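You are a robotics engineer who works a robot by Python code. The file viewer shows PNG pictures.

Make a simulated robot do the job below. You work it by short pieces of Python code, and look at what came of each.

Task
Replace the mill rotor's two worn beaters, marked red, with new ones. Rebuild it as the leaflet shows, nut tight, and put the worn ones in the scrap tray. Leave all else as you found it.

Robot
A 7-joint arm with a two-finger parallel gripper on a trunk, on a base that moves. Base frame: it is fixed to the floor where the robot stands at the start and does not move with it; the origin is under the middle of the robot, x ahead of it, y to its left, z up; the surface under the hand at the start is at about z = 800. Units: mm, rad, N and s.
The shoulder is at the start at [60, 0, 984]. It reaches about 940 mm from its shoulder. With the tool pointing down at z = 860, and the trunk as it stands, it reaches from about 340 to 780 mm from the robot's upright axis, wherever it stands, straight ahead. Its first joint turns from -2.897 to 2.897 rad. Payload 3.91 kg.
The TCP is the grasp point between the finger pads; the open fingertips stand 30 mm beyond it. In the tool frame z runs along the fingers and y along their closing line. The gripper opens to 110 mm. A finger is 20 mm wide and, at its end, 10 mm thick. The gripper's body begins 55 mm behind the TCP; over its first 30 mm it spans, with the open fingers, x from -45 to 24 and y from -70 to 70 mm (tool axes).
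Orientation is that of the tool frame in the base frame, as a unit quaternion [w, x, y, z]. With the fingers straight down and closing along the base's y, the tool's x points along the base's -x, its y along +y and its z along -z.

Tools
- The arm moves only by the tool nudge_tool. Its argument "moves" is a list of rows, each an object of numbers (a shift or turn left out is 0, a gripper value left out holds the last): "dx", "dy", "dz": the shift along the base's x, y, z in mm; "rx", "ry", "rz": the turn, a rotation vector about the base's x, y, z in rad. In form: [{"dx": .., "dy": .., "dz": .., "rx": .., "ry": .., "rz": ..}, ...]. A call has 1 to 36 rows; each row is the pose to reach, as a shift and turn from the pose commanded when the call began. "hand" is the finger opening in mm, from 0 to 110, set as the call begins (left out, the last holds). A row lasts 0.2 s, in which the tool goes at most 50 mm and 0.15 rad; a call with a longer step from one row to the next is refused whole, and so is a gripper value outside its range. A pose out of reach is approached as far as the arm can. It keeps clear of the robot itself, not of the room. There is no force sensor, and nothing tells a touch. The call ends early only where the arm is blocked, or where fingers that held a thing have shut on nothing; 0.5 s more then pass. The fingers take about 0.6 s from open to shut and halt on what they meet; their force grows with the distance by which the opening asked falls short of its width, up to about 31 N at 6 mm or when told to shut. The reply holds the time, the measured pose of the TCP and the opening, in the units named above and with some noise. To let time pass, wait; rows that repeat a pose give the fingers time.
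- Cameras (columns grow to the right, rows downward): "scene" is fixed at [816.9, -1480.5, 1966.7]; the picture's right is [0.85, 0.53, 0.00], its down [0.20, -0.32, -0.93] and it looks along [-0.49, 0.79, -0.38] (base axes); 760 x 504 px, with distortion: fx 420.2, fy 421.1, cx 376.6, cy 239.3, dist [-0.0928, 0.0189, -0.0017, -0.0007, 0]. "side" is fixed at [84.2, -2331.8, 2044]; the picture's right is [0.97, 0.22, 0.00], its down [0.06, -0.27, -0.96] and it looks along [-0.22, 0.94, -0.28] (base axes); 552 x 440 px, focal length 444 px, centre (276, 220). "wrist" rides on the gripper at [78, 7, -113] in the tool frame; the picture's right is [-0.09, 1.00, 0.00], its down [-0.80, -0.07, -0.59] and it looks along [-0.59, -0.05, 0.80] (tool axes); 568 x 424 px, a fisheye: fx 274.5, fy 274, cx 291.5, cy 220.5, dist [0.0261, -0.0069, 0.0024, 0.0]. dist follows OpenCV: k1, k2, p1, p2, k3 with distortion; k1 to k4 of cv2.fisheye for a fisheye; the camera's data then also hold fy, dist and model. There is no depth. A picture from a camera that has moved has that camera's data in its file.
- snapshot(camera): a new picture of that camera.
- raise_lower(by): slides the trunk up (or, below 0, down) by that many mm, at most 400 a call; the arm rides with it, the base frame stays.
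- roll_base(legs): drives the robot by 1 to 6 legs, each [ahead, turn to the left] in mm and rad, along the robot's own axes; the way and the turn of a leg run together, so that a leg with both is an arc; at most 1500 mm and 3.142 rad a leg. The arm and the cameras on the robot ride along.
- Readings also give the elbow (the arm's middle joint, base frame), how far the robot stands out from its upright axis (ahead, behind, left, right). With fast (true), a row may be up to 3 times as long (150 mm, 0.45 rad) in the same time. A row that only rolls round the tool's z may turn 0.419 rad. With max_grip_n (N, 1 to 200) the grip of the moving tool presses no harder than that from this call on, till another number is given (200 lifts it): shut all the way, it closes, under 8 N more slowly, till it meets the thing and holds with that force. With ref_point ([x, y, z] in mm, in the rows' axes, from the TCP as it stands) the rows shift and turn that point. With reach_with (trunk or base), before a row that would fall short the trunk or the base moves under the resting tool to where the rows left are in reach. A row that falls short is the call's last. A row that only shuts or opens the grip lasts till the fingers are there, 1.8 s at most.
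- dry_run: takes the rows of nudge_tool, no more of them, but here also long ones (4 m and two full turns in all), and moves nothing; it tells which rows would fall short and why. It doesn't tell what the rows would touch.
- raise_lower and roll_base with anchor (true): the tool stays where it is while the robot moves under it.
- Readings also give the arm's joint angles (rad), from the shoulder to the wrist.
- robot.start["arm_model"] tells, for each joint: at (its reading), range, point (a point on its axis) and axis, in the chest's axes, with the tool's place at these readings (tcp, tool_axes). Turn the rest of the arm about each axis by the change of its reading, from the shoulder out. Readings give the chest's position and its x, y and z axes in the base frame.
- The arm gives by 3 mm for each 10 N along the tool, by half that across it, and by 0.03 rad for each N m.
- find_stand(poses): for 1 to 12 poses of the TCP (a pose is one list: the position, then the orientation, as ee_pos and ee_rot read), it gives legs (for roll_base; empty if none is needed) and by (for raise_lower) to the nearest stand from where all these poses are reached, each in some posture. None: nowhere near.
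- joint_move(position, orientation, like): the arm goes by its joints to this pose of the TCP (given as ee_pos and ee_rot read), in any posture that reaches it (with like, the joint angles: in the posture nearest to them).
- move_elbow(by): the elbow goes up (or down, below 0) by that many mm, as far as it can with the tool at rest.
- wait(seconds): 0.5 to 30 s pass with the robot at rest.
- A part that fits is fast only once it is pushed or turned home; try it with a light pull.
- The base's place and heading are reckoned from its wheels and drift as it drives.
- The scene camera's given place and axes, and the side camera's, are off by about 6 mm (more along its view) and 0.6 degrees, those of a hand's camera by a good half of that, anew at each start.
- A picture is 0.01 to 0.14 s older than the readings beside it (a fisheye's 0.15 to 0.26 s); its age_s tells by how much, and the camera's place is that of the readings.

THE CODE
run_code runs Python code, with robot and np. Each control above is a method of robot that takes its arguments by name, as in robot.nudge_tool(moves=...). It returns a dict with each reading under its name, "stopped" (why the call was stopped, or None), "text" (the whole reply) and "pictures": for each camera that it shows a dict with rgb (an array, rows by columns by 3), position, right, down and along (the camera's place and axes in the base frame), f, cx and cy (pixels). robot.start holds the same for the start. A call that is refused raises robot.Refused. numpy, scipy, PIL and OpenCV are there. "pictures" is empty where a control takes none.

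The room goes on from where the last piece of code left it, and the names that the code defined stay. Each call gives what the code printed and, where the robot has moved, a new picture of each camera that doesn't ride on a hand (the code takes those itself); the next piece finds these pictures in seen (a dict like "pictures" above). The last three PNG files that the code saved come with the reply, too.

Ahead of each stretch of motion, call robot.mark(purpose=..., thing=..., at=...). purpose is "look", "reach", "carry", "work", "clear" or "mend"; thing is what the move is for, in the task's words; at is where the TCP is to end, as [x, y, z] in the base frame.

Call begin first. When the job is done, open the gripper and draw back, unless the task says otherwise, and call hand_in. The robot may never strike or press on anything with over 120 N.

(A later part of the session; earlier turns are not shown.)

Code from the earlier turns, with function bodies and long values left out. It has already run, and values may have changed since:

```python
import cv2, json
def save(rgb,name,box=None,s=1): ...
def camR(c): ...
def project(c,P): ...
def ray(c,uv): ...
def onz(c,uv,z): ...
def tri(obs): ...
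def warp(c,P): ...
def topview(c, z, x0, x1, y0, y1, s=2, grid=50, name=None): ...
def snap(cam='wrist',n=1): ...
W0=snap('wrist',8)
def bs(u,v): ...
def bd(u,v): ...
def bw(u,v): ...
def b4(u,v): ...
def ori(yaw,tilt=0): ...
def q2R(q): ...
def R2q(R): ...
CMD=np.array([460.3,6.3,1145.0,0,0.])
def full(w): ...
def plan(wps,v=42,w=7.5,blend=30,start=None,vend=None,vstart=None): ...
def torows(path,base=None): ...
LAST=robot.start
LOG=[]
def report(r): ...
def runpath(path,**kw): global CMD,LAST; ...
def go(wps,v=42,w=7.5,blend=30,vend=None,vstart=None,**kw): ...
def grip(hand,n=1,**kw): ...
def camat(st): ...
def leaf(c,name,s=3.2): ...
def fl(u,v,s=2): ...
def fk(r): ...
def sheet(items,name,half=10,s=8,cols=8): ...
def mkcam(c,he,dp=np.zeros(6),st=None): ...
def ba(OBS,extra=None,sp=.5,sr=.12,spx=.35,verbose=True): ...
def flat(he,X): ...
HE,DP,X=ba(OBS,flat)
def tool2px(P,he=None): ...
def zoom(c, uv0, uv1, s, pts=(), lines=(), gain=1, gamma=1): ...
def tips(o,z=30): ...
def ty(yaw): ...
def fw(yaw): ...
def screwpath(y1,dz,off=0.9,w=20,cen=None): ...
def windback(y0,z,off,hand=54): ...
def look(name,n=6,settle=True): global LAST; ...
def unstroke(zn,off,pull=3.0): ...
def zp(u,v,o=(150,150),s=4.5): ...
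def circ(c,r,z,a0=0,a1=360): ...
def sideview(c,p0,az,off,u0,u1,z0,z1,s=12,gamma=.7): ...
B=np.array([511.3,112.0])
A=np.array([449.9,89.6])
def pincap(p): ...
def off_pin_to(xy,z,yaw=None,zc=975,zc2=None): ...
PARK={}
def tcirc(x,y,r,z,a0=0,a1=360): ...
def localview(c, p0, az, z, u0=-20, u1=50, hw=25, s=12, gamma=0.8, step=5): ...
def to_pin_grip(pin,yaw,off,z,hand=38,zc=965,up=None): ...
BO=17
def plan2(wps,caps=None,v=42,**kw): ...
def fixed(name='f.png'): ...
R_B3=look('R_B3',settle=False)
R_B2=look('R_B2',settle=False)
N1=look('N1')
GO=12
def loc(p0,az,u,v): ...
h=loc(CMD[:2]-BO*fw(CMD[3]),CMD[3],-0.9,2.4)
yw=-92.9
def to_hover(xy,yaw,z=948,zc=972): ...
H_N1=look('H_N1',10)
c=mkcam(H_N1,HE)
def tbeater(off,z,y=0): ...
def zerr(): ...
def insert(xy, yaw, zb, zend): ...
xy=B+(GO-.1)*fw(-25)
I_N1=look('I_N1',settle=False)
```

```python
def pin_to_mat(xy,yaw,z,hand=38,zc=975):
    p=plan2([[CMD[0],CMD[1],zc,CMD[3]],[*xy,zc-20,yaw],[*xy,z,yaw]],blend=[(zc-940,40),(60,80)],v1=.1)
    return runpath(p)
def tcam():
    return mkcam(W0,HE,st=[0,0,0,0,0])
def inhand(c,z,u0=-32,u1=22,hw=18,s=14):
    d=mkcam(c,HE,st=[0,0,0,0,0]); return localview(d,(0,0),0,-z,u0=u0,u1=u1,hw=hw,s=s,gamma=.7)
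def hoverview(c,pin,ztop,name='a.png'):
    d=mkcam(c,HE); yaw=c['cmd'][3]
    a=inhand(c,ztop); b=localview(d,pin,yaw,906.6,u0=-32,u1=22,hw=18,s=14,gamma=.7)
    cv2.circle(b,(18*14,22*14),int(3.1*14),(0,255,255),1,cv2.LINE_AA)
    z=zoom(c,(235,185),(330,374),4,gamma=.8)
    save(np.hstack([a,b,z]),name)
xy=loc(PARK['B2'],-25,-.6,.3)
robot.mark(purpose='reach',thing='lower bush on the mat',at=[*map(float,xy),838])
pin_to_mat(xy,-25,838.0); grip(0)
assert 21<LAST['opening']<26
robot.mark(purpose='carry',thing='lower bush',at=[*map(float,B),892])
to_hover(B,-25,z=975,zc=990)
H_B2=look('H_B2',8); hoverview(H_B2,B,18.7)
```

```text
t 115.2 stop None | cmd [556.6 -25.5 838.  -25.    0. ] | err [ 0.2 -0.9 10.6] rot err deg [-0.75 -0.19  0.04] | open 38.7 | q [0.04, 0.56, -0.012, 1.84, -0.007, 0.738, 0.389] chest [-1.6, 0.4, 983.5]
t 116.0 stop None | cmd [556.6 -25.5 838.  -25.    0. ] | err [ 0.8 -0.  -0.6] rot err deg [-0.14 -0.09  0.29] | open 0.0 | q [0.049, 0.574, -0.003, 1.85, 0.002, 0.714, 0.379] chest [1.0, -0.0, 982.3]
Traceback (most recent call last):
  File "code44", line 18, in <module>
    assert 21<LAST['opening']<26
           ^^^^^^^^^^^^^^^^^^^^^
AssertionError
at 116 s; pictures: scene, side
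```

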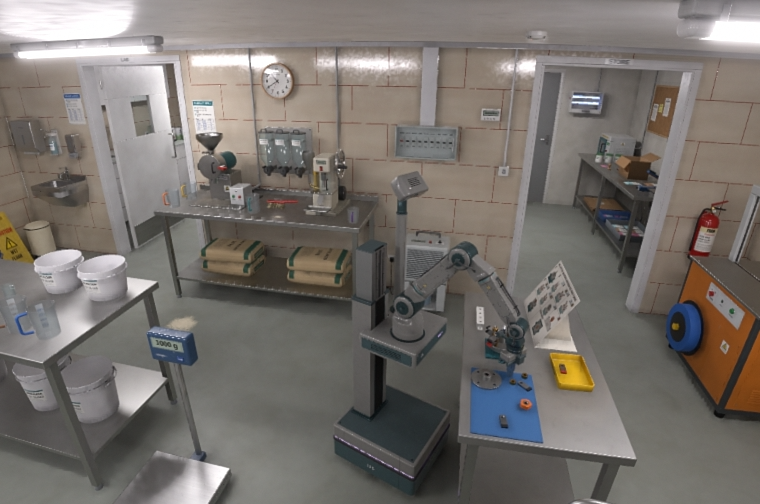

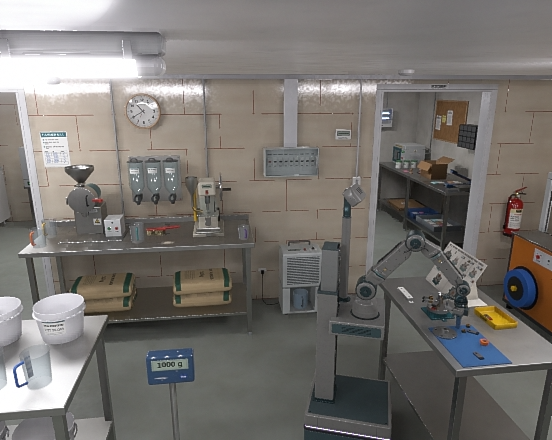

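```python
M1=look('M1',8,settle=False); print(LAST['text'])
save(M1['rgb'][::-1,::-1],'a.png',s=2); save(R_B2['rgb'][::-1,::-1],'b.png',s=2)
S=snap('scene',6); save(S['rgb'],'c.png',(460,320,600,450),8)
```

```text
M1 cam in cmd tool [  78.7    7.7 -113.6] cam rot err [-0.08 -0.09  0.18] fk-cmd [ 1.1 -0.2 -0.9] [-0.02 -0.21  0.24]
time: 116.0
ee_pos: [557.4, -25.5, 837.4]
ee_rot: [0.001, 0.214, 0.977, -0.001]
opening: 0.0
joint angles: [0.049, 0.574, -0.003, 1.85, 0.002, 0.714, 0.379]
elbow: [298.8, -10.9, 1283.1]
joints allow a turn about the tool's z of: [3.491, -4.189]
trunk travel left (down, up): [-429.0, 181.0]
robot x, y, heading: [0.9, 0.2, 0.003]
stands out: [605.0, 250.0, 258.0, 258.0]
chest position: [1.0, -0.0, 982.3]
chest axes: [[1.0, 0.0, 0.0], [0.0, 1.0, 0.0], [0.0, 0.0, 1.0]]
at 116 s; pictures: a.png, b.png, c.png
```

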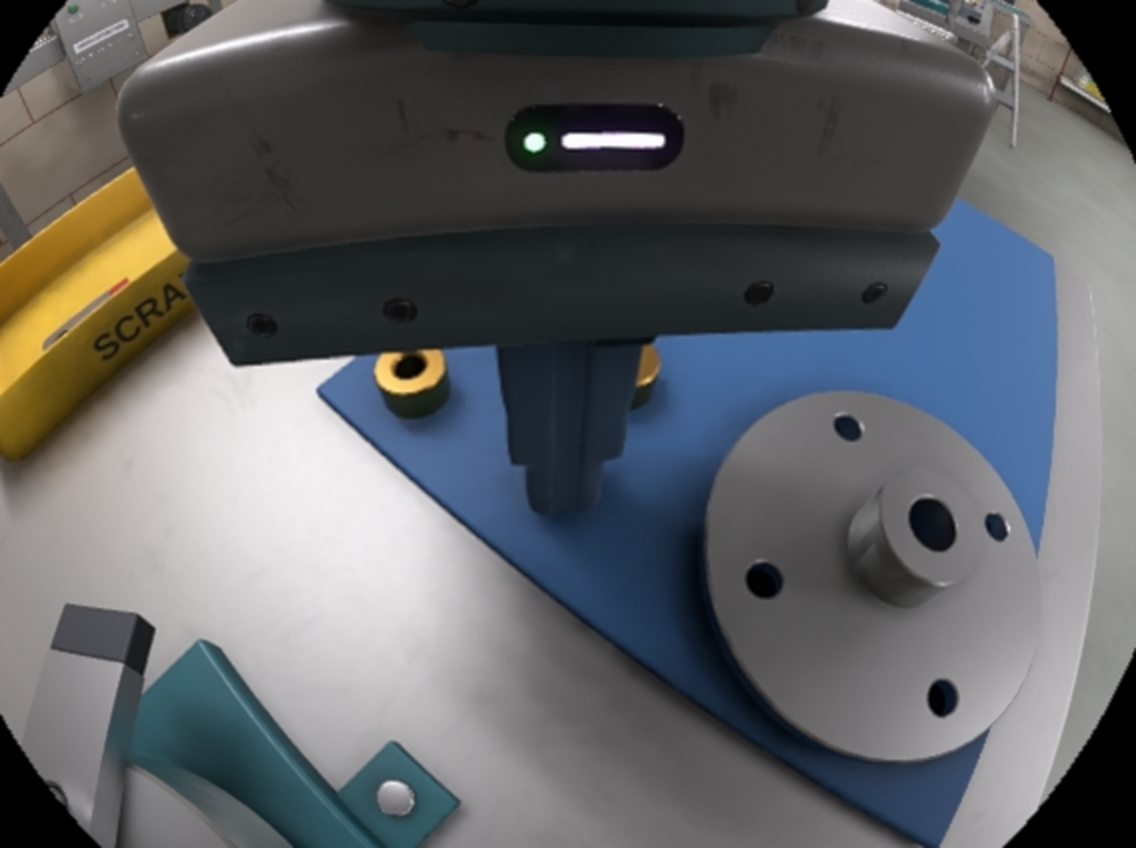

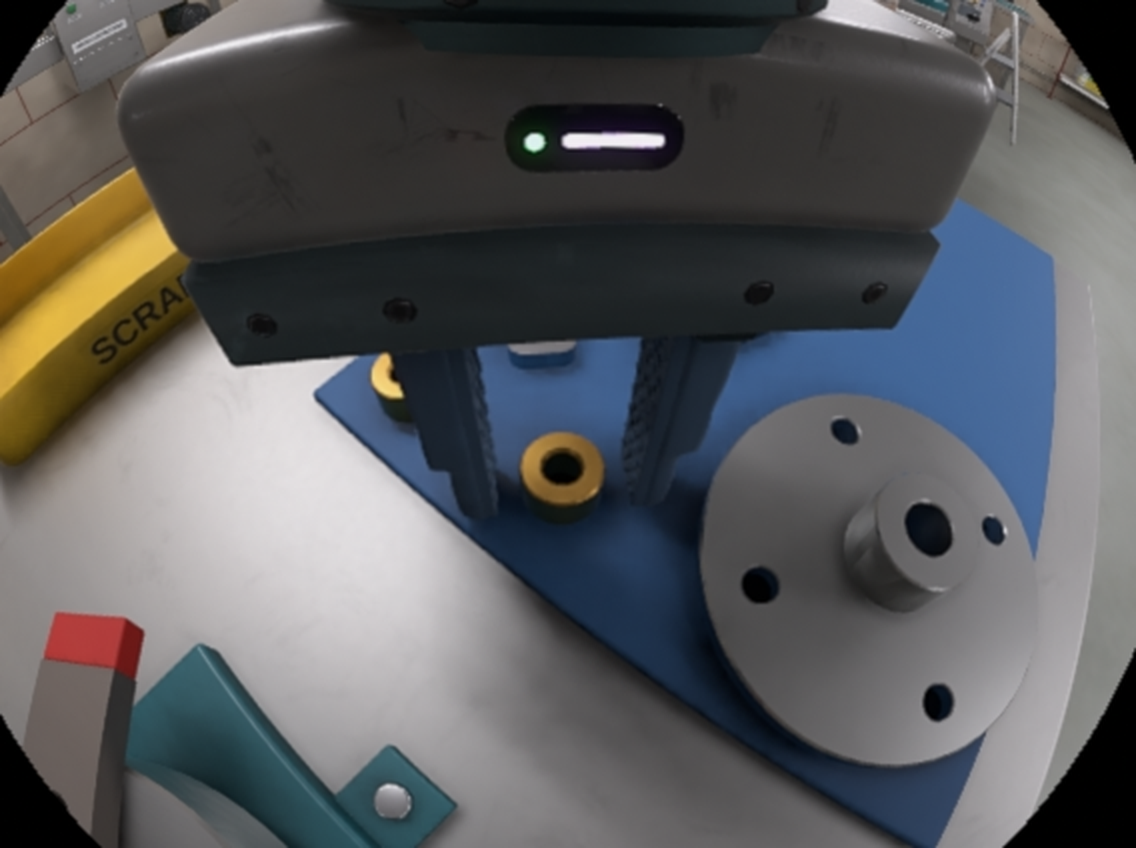

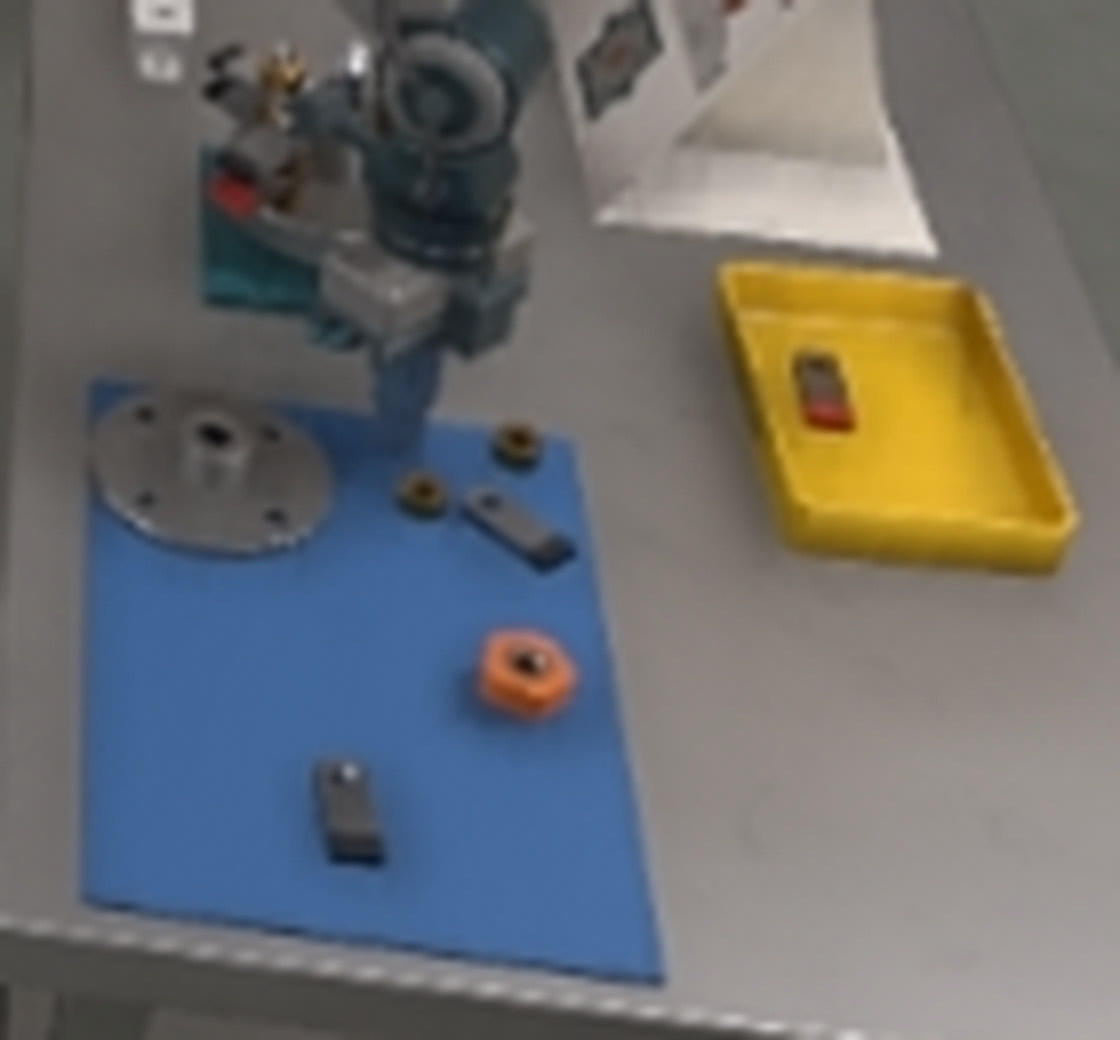

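```python
print('bush in H_N1',onz(mkcam(H_N1,HE),zp(1121,252,(190,180),6.5),819.3))
st=LOG[-3][0]; print(st)
p=plan2([[st[0],st[1],975,-25],[*xy,955,-25],[*xy,838,-25]],blend=[(35,40),(60,80)],v1=.1,start=st); print(p.round(1))
c=mkcam(M1,HE)
save(np.hstack([localview(c,PARK['B2'],-25,819.3,u0=0,u1=70,hw=65,s=9)]),'a.png')
for n,uv,z in[('B4',(518,436),819),('B2',(423,487),819),('B3hole',(489,500),813),('B3end',(559,553),813)]:
    print(n,onz(S,(460+uv[0]/8-.5,320+uv[1]/8-.5),z))
print(LOG[-2][1]['text'])
```

```text
bush in H_N1 [553.33715926 -25.24037818 819.3       ]
[522.08506267 106.97084269 882.6        -25.           0.        ]
[[522.1 107.  899.9 -25.    0. ]
 [522.1 107.  931.4 -25.    0. ]
 [525.6  93.6 967.1 -25.    0. ]
 [535.8  54.4 967.1 -25.    0. ]
 [545.9  15.5 959.2 -25.    0. ]
 [553.5 -13.8 932.7 -25.    0. ]
 [556.3 -24.4 895.7 -25.    0. ]
 [556.6 -25.5 866.4 -25.    0. ]
 [556.6 -25.5 847.2 -25.    0. ]
 [556.6 -25.5 838.  -25.    0. ]]
B4 [620.30954985 -19.54717348 819.        ]
B2 [588.46126637 -82.40393727 819.        ]
B3hole [618.91238054 -67.93134652 813.        ]
B3end [659.20226257 -88.97448839 813.        ]
time: 115.2
ee_pos: [556.8, -26.4, 848.6]
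ee_rot: [0.003, 0.216, 0.976, -0.006]
opening: 38.7
joint angles: [0.04, 0.56, -0.012, 1.84, -0.007, 0.738, 0.389]
elbow: [292.5, -7.3, 1288.2]
joints allow a turn about the tool's z of: [3.491, -4.189]
trunk travel left (down, up): [-429.0, 181.0]
robot x, y, heading: [0.8, 0.2, 0.003]
stands out: [604.0, 250.0, 258.0, 258.0]
chest position: [-1.6, 0.4, 983.5]
chest axes: [[1.0, 0.0001, 0.002], [-0.0001, 1.0, -0.0003], [-0.002, 0.0003, 1.0]]
at 116 s; pictures: a.png
```

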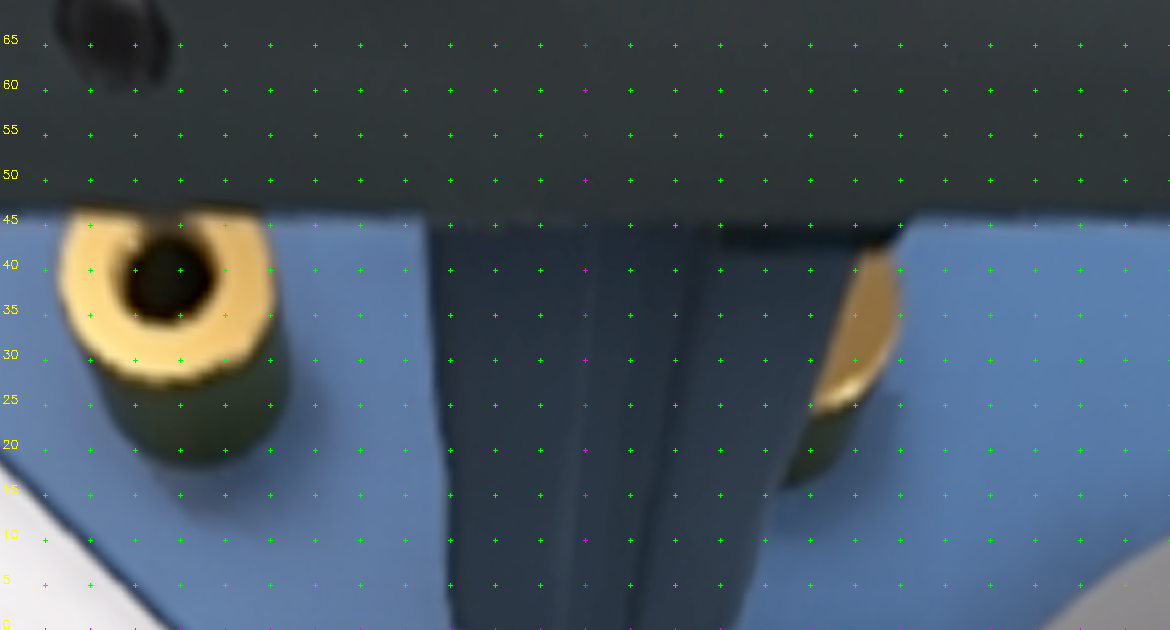

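```python
robot.mark(purpose='mend',thing='free bush on the mat',at=[612,0,838])
p=plan2([[CMD[0],CMD[1],868,-25],[*PARK['B4'],862,-25]],blend=[(14,25)],v=30)
runpath(p,hand=42)
L_B4=look('L_B4')
c=mkcam(L_B4,HE)
save(np.hstack([localview(c,PARK['B4'],-25,819.3,u0=-20,u1=50,hw=19),localview(c,PARK['B3']-17*fw(-25),-25,813.3,hw=19),localview(c,(580,-62),-25,819.3,hw=19)]),'a.png')
save(L_B4['rgb'][::-1,::-1],'b.png',s=2)
```

```text
t 117.6 stop None | cmd [612.   0. 862. -25.   0.] | err [ 0.2 -0.2  0.5] rot err deg [-0.11  0.02  0.29] | open 41.4 | q [-0.003, 0.649, -0.003, 1.62, 0.002, 0.871, 0.431] chest [1.0, 0.1, 982.3]
t 118.1 stop None | cmd [612.   0. 862. -25.   0.] | err [ 0.  -0.4  0.6] rot err deg [-0.11  0.02  0.29] | open 41.4 | q [-0.002, 0.649, -0.003, 1.62, 0.002, 0.871, 0.431] chest [1.0, 0.1, 982.3]
L_B4 cam in cmd tool [  77.9    7.4 -113.3] cam rot err [-0.19 -0.05  0.2 ] fk-cmd [ 1.4 -0.1 -0.8] [-0.02 -0.09  0.2 ]
at 118 s; pictures: scene, side, a.png, b.png
```

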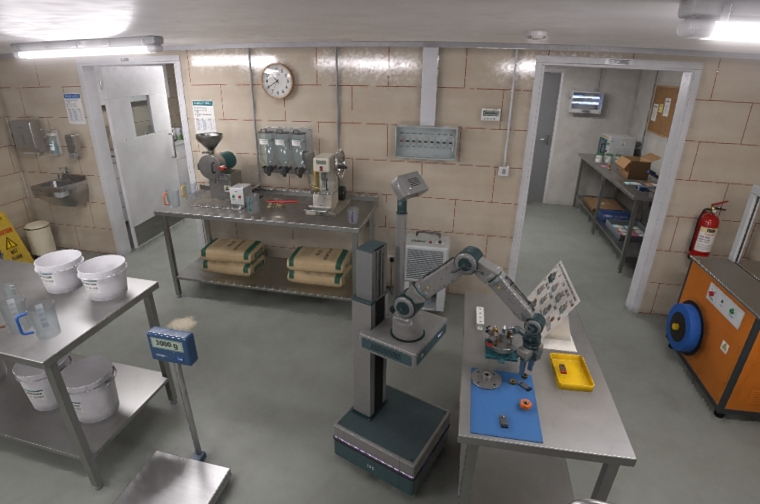

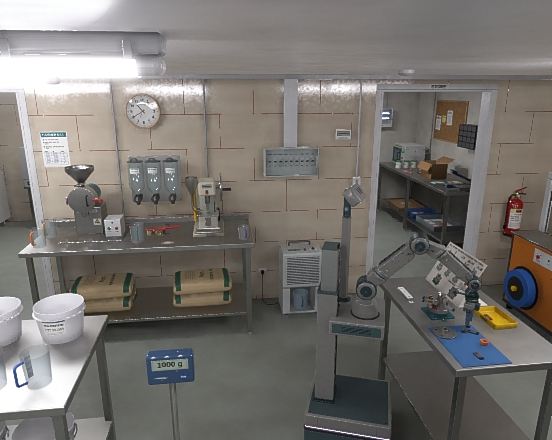

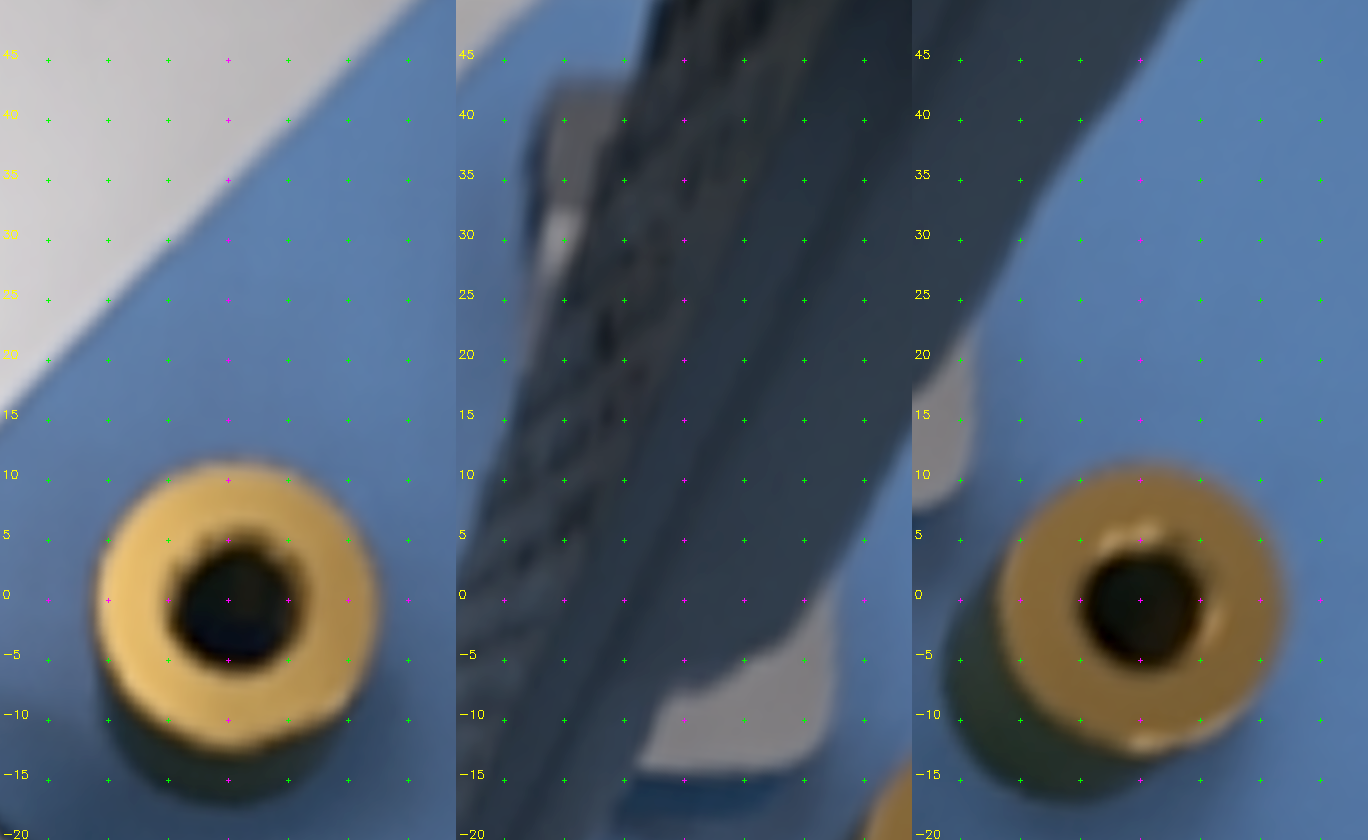

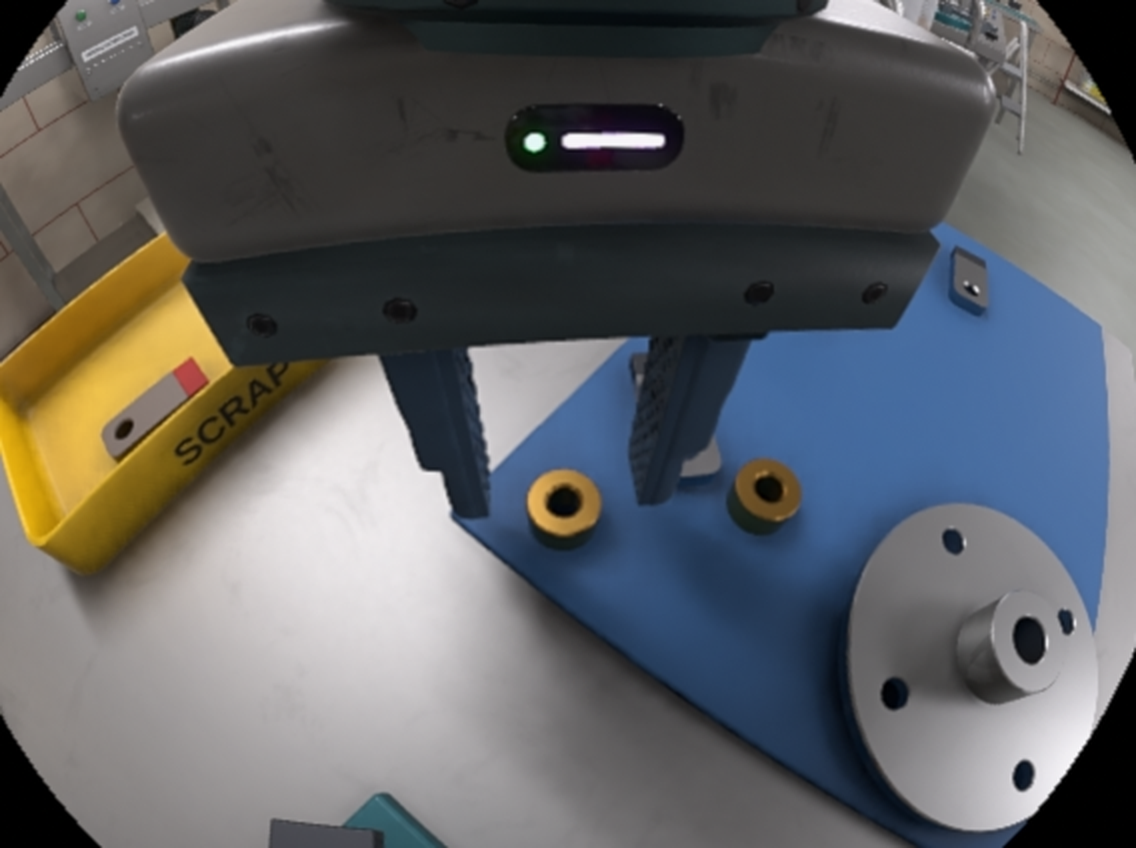

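```python
def down_grip(xy,z,yaw,hand=None):
    go([[*xy,z,yaw]],v=16,**({} if hand is None else dict(hand=hand)))
    assert zerr()<2.5 and not LAST['stopped'], 'touching'
    grip(0); assert 21<LAST['opening']<26
xy=loc(PARK['B4'],-25,-.4,-.7)
robot.mark(purpose='reach',thing='bush on the mat',at=[*map(float,xy),838])
down_grip(xy,838,-25,36)
robot.mark(purpose='carry',thing='bush',at=[*map(float,B),892])
to_hover(B,-25,z=975,zc=990)
H_B2=look('H_B2',8); hoverview(H_B2,B,18.7)
```

```text
t 119.4 stop None | cmd [ 6.113e+02 -5.000e-01  8.380e+02 -2.500e+01  0.000e+00] | err [ 0.1 -0.3  0.5] rot err deg [-0.11  0.02  0.29] | open 35.6 | q [-0.002, 0.682, -0.003, 1.639, 0.003, 0.819, 0.429] chest [1.0, 0.1, 982.3]
t 119.9 stop None | cmd [ 6.113e+02 -5.000e-01  8.380e+02 -2.500e+01  0.000e+00] | err [ 0.2 -0.3  0.4] rot err deg [-0.11  0.02  0.29] | open 22.5 | q [-0.002, 0.682, -0.003, 1.639, 0.003, 0.817, 0.429] chest [1.0, 0.1, 982.3]
t 122.2 stop None | cmd [511.3 112.  975.  -25.    0. ] | err [-0.1  0.9 -0.4] rot err deg [-0.11  0.02  0.29] | open 22.5 | q [-0.211, 0.302, 0.04, 1.833, -0.016, 1.005, 0.689] chest [0.9, 0.1, 982.4]
t 122.7 stop None | cmd [511.3 112.  975.  -25.    0. ] | err [ 0.1  1.  -0.5] rot err deg [-0.11  0.02  0.29] | open 22.5 | q [-0.211, 0.302, 0.04, 1.833, -0.016, 1.007, 0.689] chest [1.0, 0.1, 982.3]
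H_B2 cam in cmd tool [  77.4    7.4 -113.2] cam rot err [-0.18 -0.01  0.21] fk-cmd [ 0.9  0.1 -1.3] [-0.09 -0.01  0.27]
at 123 s; pictures: scene, side, a.png
```

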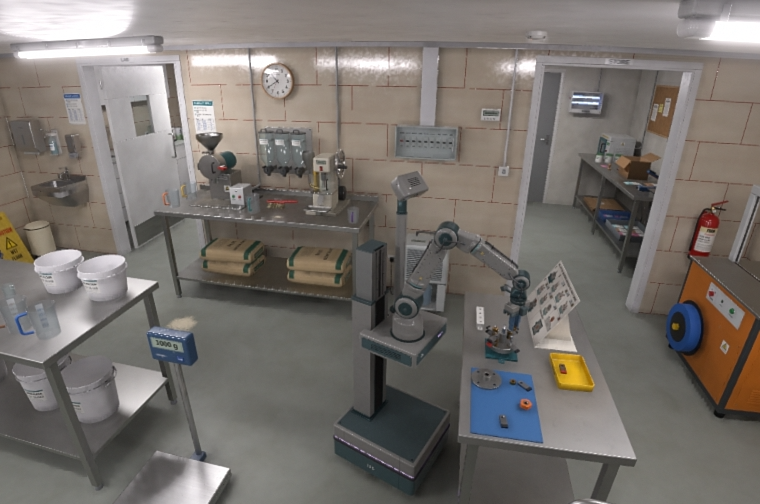

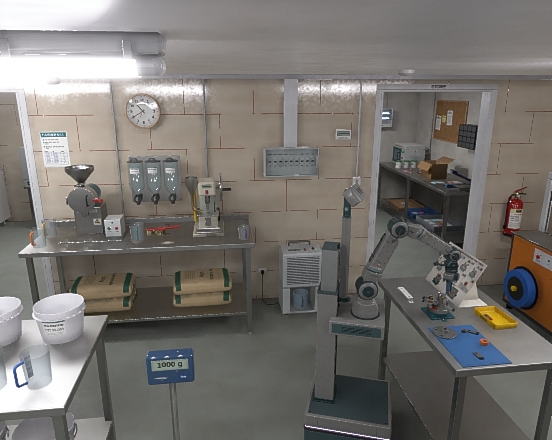

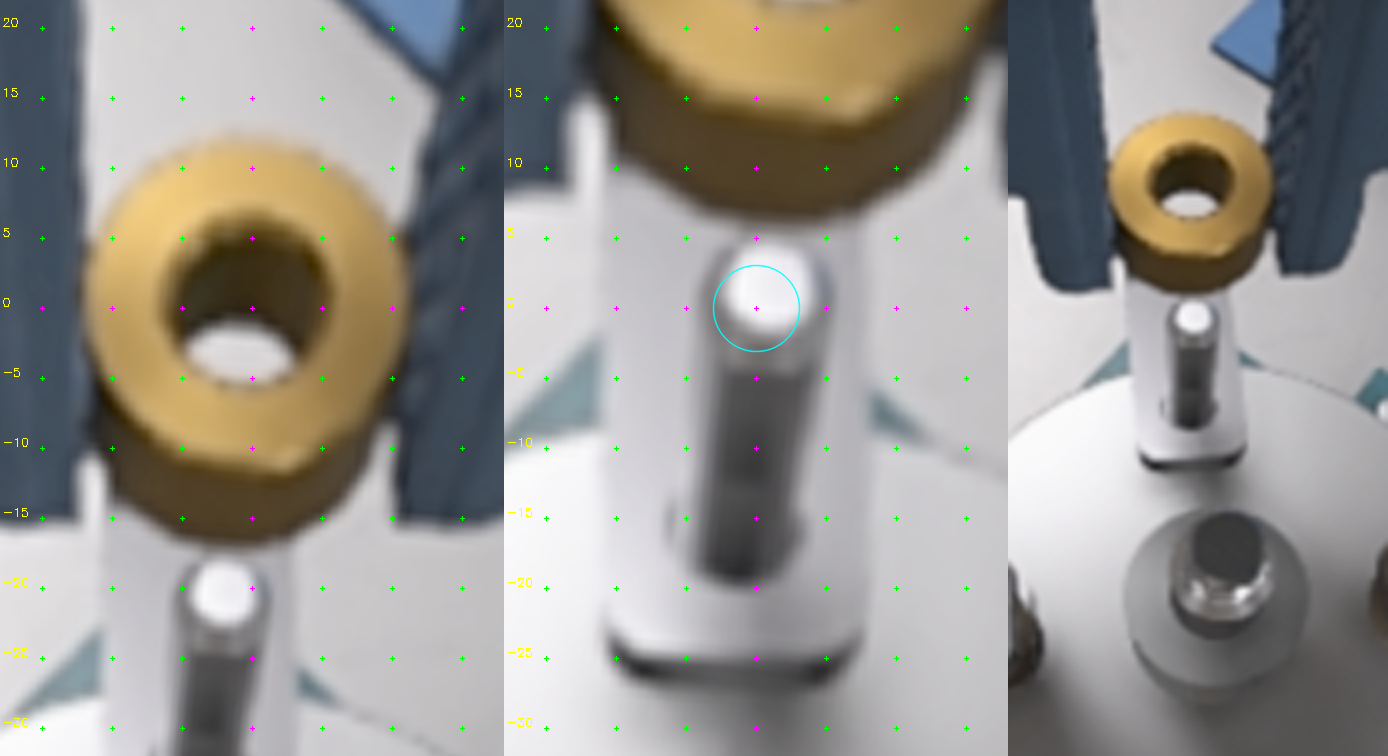

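```python
xy=loc(B,-25,.8,-1.2)
ok=insert(xy,-25,32.7,891.8)
I_B2=look('I_B2',settle=False)
save(zoom(I_B2,(210,170),(350,330),5,gamma=.7,lines=[tcirc(0,0,12,18.7)]),'b.png')
assert ok and zerr()<3
robot.mark(purpose='clear',thing='bush',at=[float(CMD[0]),float(CMD[1]),892])
grip(38)
hB3=loc(PARK['B3']-17*fw(-25),-25,-1.8,-.2)
robot.mark(purpose='reach',thing='sound beater on the mat',at=[*map(float,hB3+GO*fw(-25)),837])
pin_to_mat(hB3+GO*fw(-25),-25,860)
L_B3=look('L_B3')
c=mkcam(L_B3,HE)
save(np.hstack([localview(c,hB3,-25,813.3,hw=19),localview(c,(580,-62),-25,819.3,hw=19)]),'a.png')
```

```text
t 124.2 stop None | cmd [511.5 110.6 930.7 -25.    0. ] | err [ 0.2 -0.3 -0.5] rot err deg [-0.11  0.02  0.29] | open 22.5 | q [-0.209, 0.356, 0.037, 1.894, -0.017, 0.89, 0.688] chest [1.1, 0.2, 982.3]
t 125.6 stop None | cmd [511.5 110.6 891.8 -25.    0. ] | err [-0.1  1.5  0.9] rot err deg [0.14 0.09 0.29] | open 22.5 | q [-0.211, 0.415, 0.037, 1.93, -0.017, 0.796, 0.689] chest [0.8, 0.3, 982.4]
zerr 0.5135580285964352
I_B2 cam in cmd tool [  79.2    6.6 -114.3] cam rot err [0.04 0.17 0.26] fk-cmd [0.2 1.3 0.6] [ 0.16 -0.02  0.24]
t 126.2 stop None | cmd [511.5 110.6 891.8 -25.    0. ] | err [-0.3 -0.2  0.7] rot err deg [0.25 0.06 0.29] | open 37.6 | q [-0.208, 0.417, 0.035, 1.929, -0.017, 0.796, 0.684] chest [0.9, 0.2, 982.3]
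t 128.9 stop None | cmd [621.8 -55.3 860.  -25.    0. ] | err [-0.3 -0.4  0. ] rot err deg [0.25 0.06 0.29] | open 37.6 | q [0.099, 0.681, 0.0, 1.567, 0.002, 0.894, 0.332] chest [0.9, -0.0, 982.7]
t 129.4 stop None | cmd [621.8 -55.3 860.  -25.    0. ] | err [-0.3 -0.3  0.3] rot err deg [0.25 0.06 0.29] | open 37.6 | q [0.099, 0.681, 0.0, 1.567, 0.002, 0.894, 0.332] chest [1.0, -0.0, 982.7]
L_B3 cam in cmd tool [  78.     6.5 -114.2] cam rot err [0.08 0.05 0.24] fk-cmd [ 1.4 -0.3 -0.7] [0.09 0.02 0.22]
at 129 s; pictures: scene, side, b.png, a.png
```

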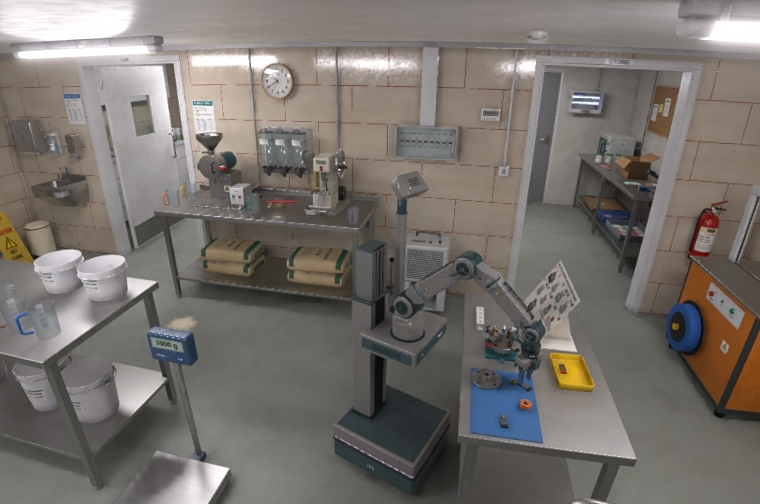

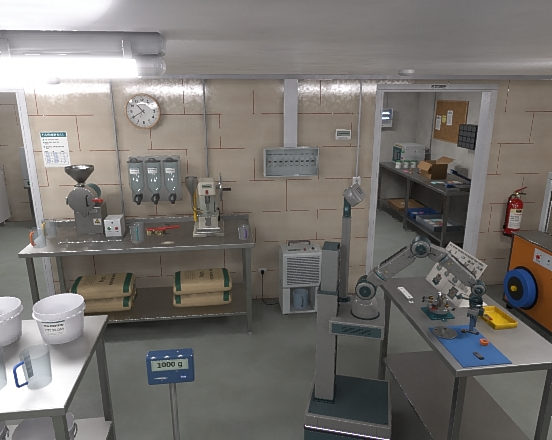

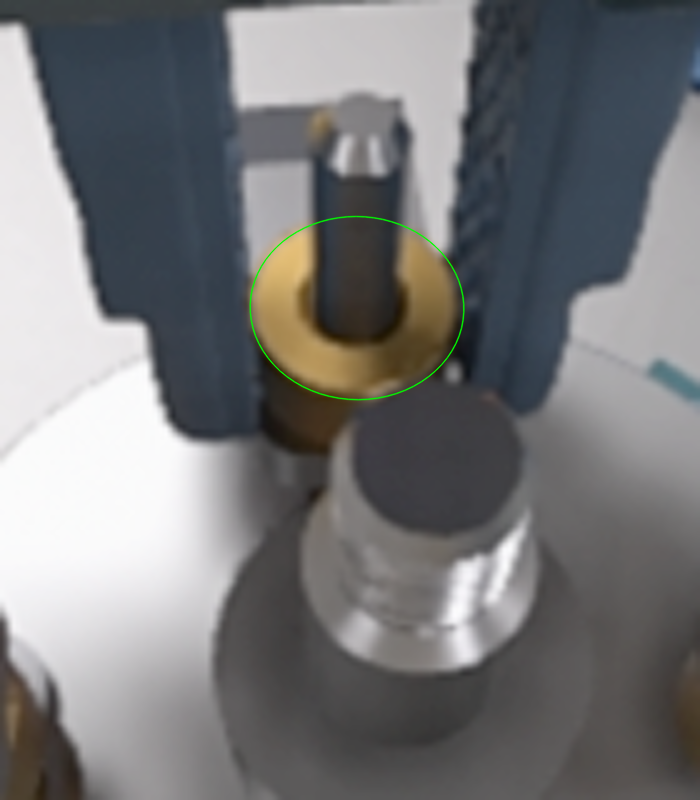

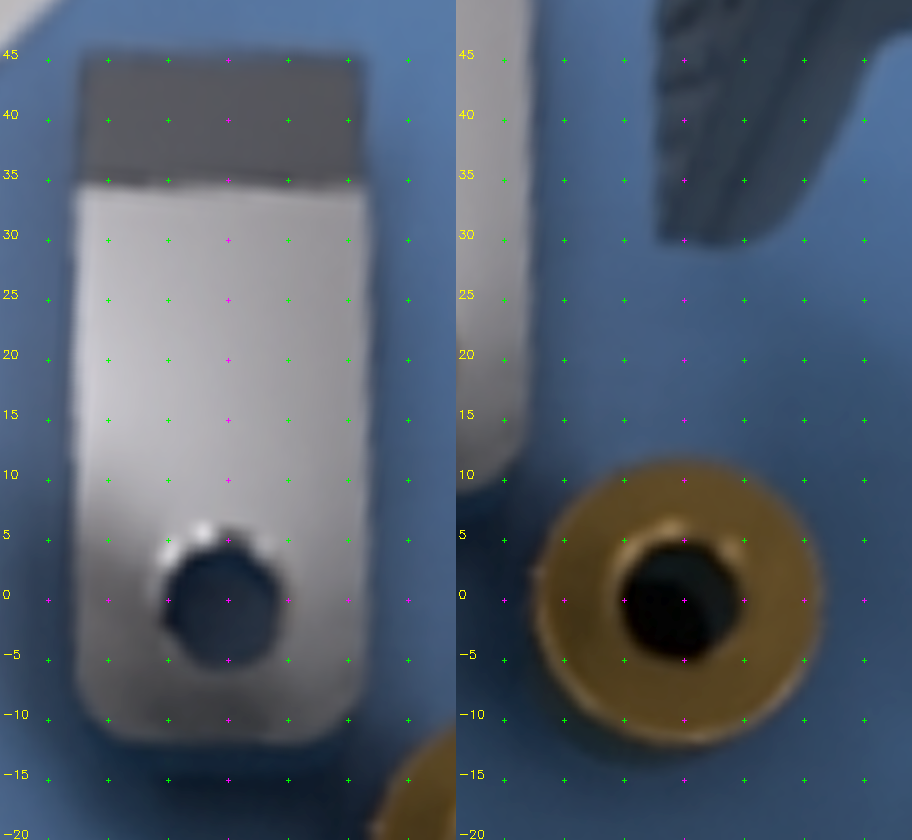

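```python
xy=loc(hB3,-25,GO,.5)
down_grip(xy,836.8,-25)
robot.mark(purpose='carry',thing='sound beater',at=[*map(float,B+GO*fw(-25)),905])
Bc=loc(B,-25,.8,-.7)
to_hover(Bc+GO*fw(-25),-25,z=975,zc=990)
H_B3=look('H_B3',8); hoverview(H_B3,Bc,23.5)
```

```text
t 130.5 stop None | cmd [622.  -54.9 836.8 -25.    0. ] | err [-0.3 -2.3 -0.2] rot err deg [0.25 0.06 0.29] | open 37.6 | q [0.099, 0.717, 0.0, 1.578, 0.002, 0.848, 0.332] chest [1.0, -0.0, 982.7]
t 131.0 stop None | cmd [622.  -54.9 836.8 -25.    0. ] | err [-0.4 -2.4  0.1] rot err deg [0.25 0.06 0.29] | open 23.3 | q [0.099, 0.717, 0.0, 1.578, 0.002, 0.848, 0.332] chest [0.9, -0.0, 982.7]
t 133.5 stop None | cmd [522.6 106.  975.  -25.    0. ] | err [-0.2  0.  -0.9] rot err deg [0.25 0.06 0.29] | open 23.3 | q [-0.178, 0.325, 0.056, 1.798, -0.019, 1.019, 0.674] chest [0.9, 0.1, 982.7]
t 134.0 stop None | cmd [522.6 106.  975.  -25.    0. ] | err [-0.1 -0.1 -1.1] rot err deg [0.14 0.09 0.29] | open 23.3 | q [-0.178, 0.326, 0.056, 1.798, -0.019, 1.019, 0.674] chest [1.0, 0.1, 982.7]
H_B3 cam in cmd tool [  78.7    7.6 -115. ] cam rot err [0.04 0.14 0.24] fk-cmd [ 1.3 -0.3 -0.9] [0.09 0.07 0.18]
at 134 s; pictures: scene, side, a.png
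```

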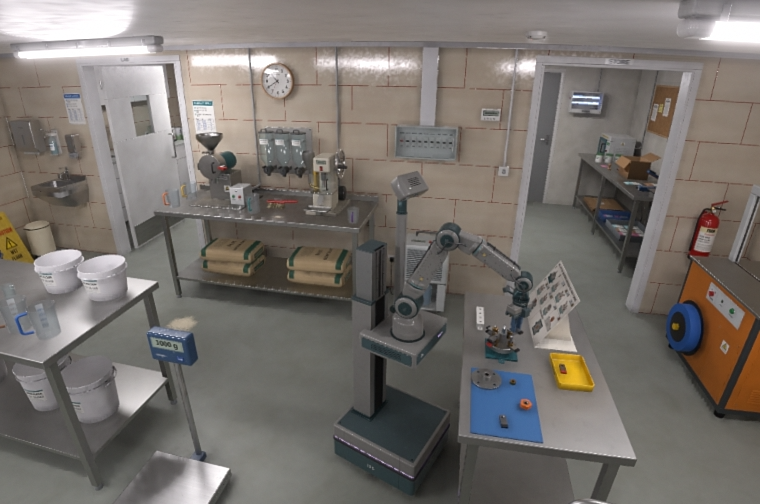

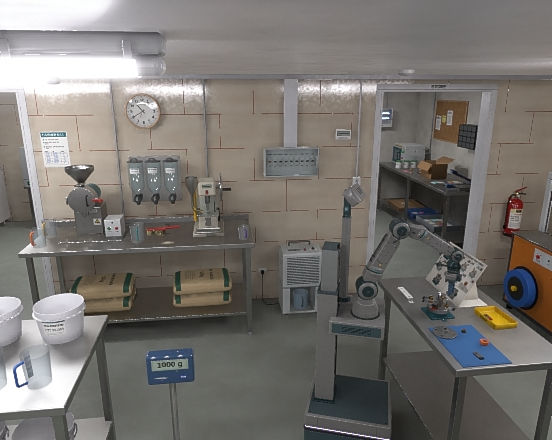

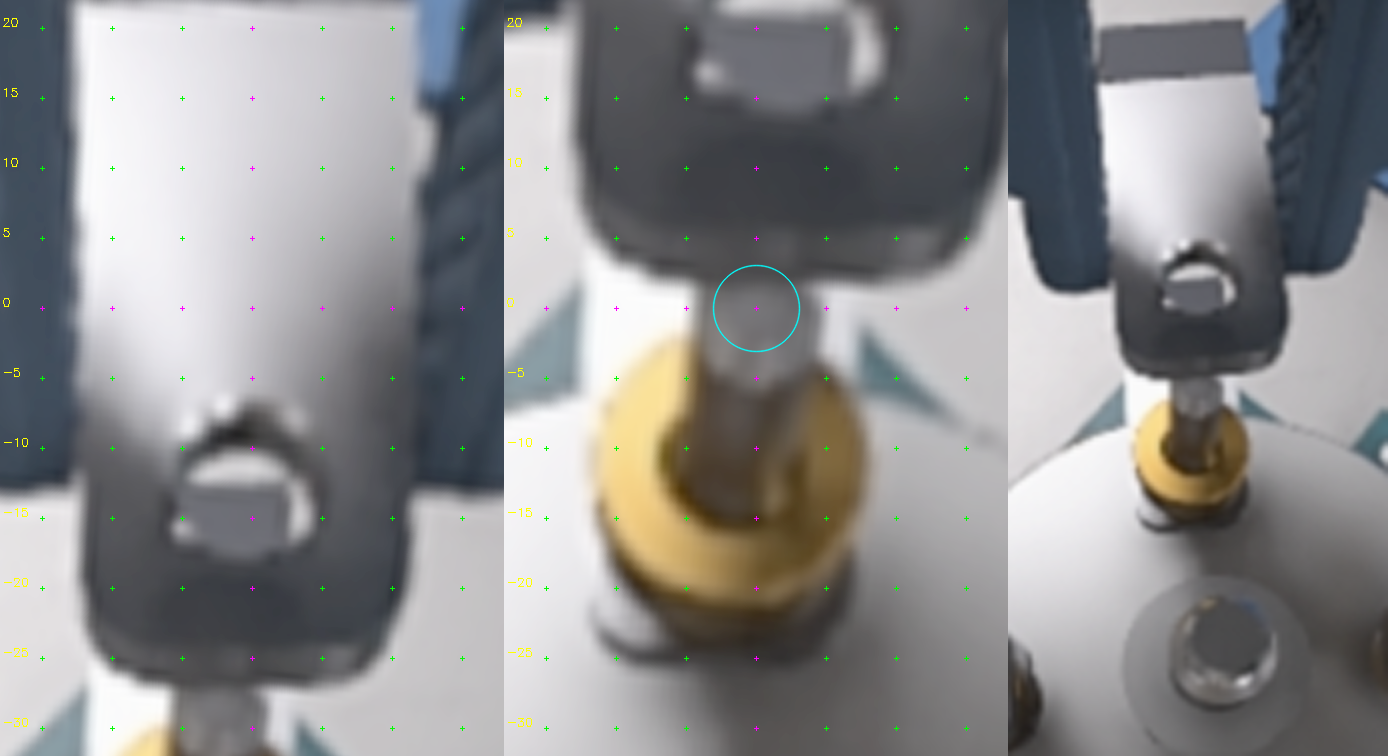

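```python
xy=loc(Bc,-25,GO+.4,-.5)
ok=insert(xy,-25,31.5,904.6)
I_B3=look('I_B3',settle=False)
save(zoom(I_B3,(210,170),(350,330),5,gamma=.7),'b.png')
assert ok and zerr()<3
robot.mark(purpose='clear',thing='sound beater',at=[float(CMD[0]),float(CMD[1]),905])
grip(40)
robot.mark(purpose='reach',thing='bush on the mat',at=[580,-62,838])
pin_to_mat((580.2,-61.6),-25,862)
L_B2=look('L_B2')
save(localview(mkcam(L_B2,HE),CMD[:2],-25,819.3,u1=25),'a.png')
```

```text
t 135.6 stop None | cmd [522.8 105.3 929.5 -25.    0. ] | err [-0.2 -0.5  0.3] rot err deg [0.25 0.06 0.29] | open 23.3 | q [-0.18, 0.382, 0.052, 1.859, -0.023, 0.902, 0.674] chest [0.9, 0.1, 982.7]
t 136.8 stop None | cmd [522.8 105.3 904.6 -25.    0. ] | err [-0.5  0.6  1.2] rot err deg [0.27 0.17 0.29] | open 23.3 | q [-0.18, 0.419, 0.051, 1.881, -0.023, 0.843, 0.674] chest [0.8, 0.3, 982.7]
zerr 0.42035612868846783
I_B3 cam in cmd tool [  78.1    6.6 -113.6] cam rot err [0.15 0.17 0.21] fk-cmd [ 1.3 -0.1  0.1] [0.18 0.08 0.25]
t 137.4 stop None | cmd [522.8 105.3 904.6 -25.    0. ] | err [-0.3 -0.8  1. ] rot err deg [0.27 0.17 0.29] | open 40.5 | q [-0.178, 0.421, 0.051, 1.88, -0.021, 0.843, 0.672] chest [0.9, 0.2, 982.7]
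t 140.0 stop None | cmd [580.2 -61.6 862.  -25.    0. ] | err [ 0.1 -0.2  0.4] rot err deg [0.27 0.17 0.29] | open 40.5 | q [0.103, 0.592, -0.023, 1.728, 0.021, 0.826, 0.297] chest [1.0, 0.1, 982.7]
t 140.5 stop None | cmd [580.2 -61.6 862.  -25.    0. ] | err [ 0.2 -0.1  0.2] rot err deg [0.27 0.17 0.29] | open 40.5 | q [0.103, 0.592, -0.023, 1.728, 0.021, 0.824, 0.297] chest [1.0, -0.0, 982.7]
L_B2 cam in cmd tool [  77.     5.8 -113.6] cam rot err [0.2  0.21 0.31] fk-cmd [ 2.  -0.8 -0.7] [0.17 0.11 0.16]
at 141 s; pictures: scene, side, b.png, a.png
```

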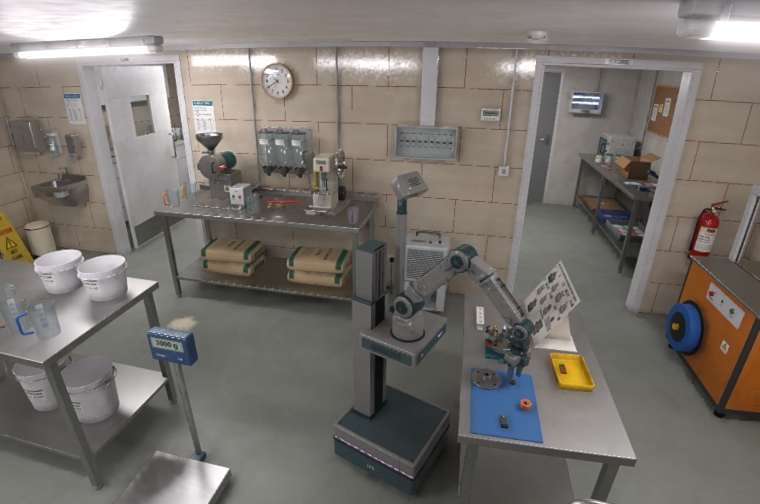

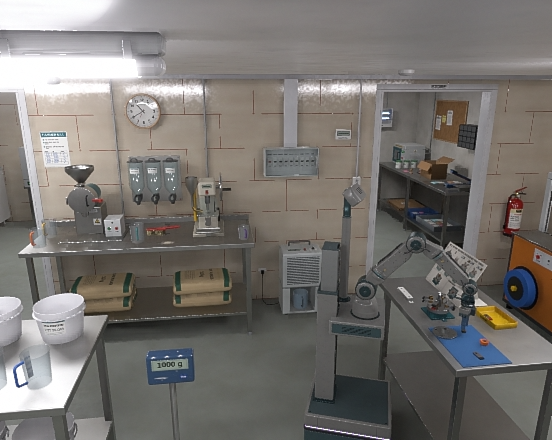

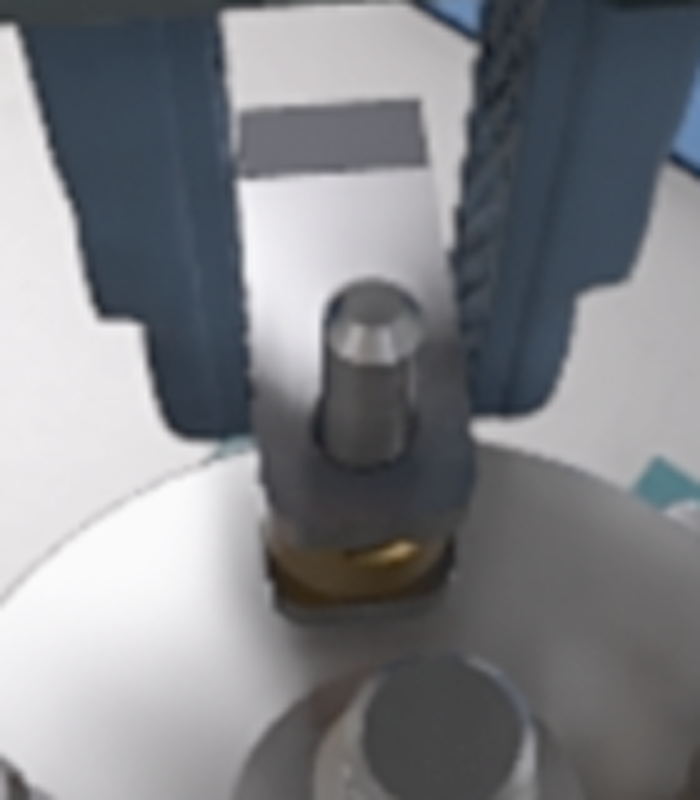

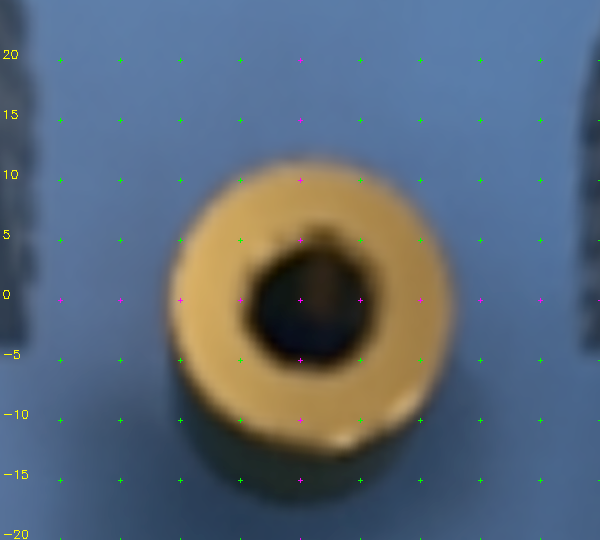

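```python
down_grip(loc(CMD[:2],-25,-.3,-.9),838,-25)
robot.mark(purpose='carry',thing='top bush',at=[*map(float,B),914])
Bc=loc(B,-25,.9,-1.2)
to_hover(Bc,-25,z=975,zc=990)
H_B4=look('H_B4',8); hoverview(H_B4,Bc,18.7)
c=mkcam(H_B4,HE); save(localview(c,A,-115,895.5,u1=55),'b.png')
```

```text
t 141.7 stop None | cmd [579.5 -62.3 838.  -25.    0. ] | err [-0.1 -0.4  0.7] rot err deg [0.27 0.17 0.29] | open 40.5 | q [0.106, 0.628, -0.023, 1.747, 0.023, 0.771, 0.293] chest [1.0, -0.0, 982.7]
t 142.4 stop None | cmd [579.5 -62.3 838.  -25.    0. ] | err [-0.2 -0.7  0.6] rot err deg [0.02 0.11 0.29] | open 22.6 | q [0.103, 0.627, -0.024, 1.749, 0.021, 0.766, 0.295] chest [1.0, -0.1, 982.7]
t 144.7 stop None | cmd [511.6 110.5 975.  -25.    0. ] | err [-1.1 -0.1  0. ] rot err deg [0.   0.   0.29] | open 22.6 | q [-0.201, 0.302, 0.047, 1.831, -0.016, 1.009, 0.688] chest [1.0, 0.2, 982.7]
t 145.2 stop None | cmd [511.6 110.5 975.  -25.    0. ] | err [-1.2 -0.5 -0.1] rot err deg [0.   0.   0.29] | open 22.6 | q [-0.199, 0.302, 0.047, 1.833, -0.016, 1.009, 0.686] chest [1.0, 0.1, 982.7]
H_B4 cam in cmd tool [  78.3    6.5 -114.2] cam rot err [-0.07  0.17  0.26] fk-cmd [ 0.8 -1.  -0.8] [-0.    0.12  0.14]
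at 145 s; pictures: scene, side, a.png, b.png
```

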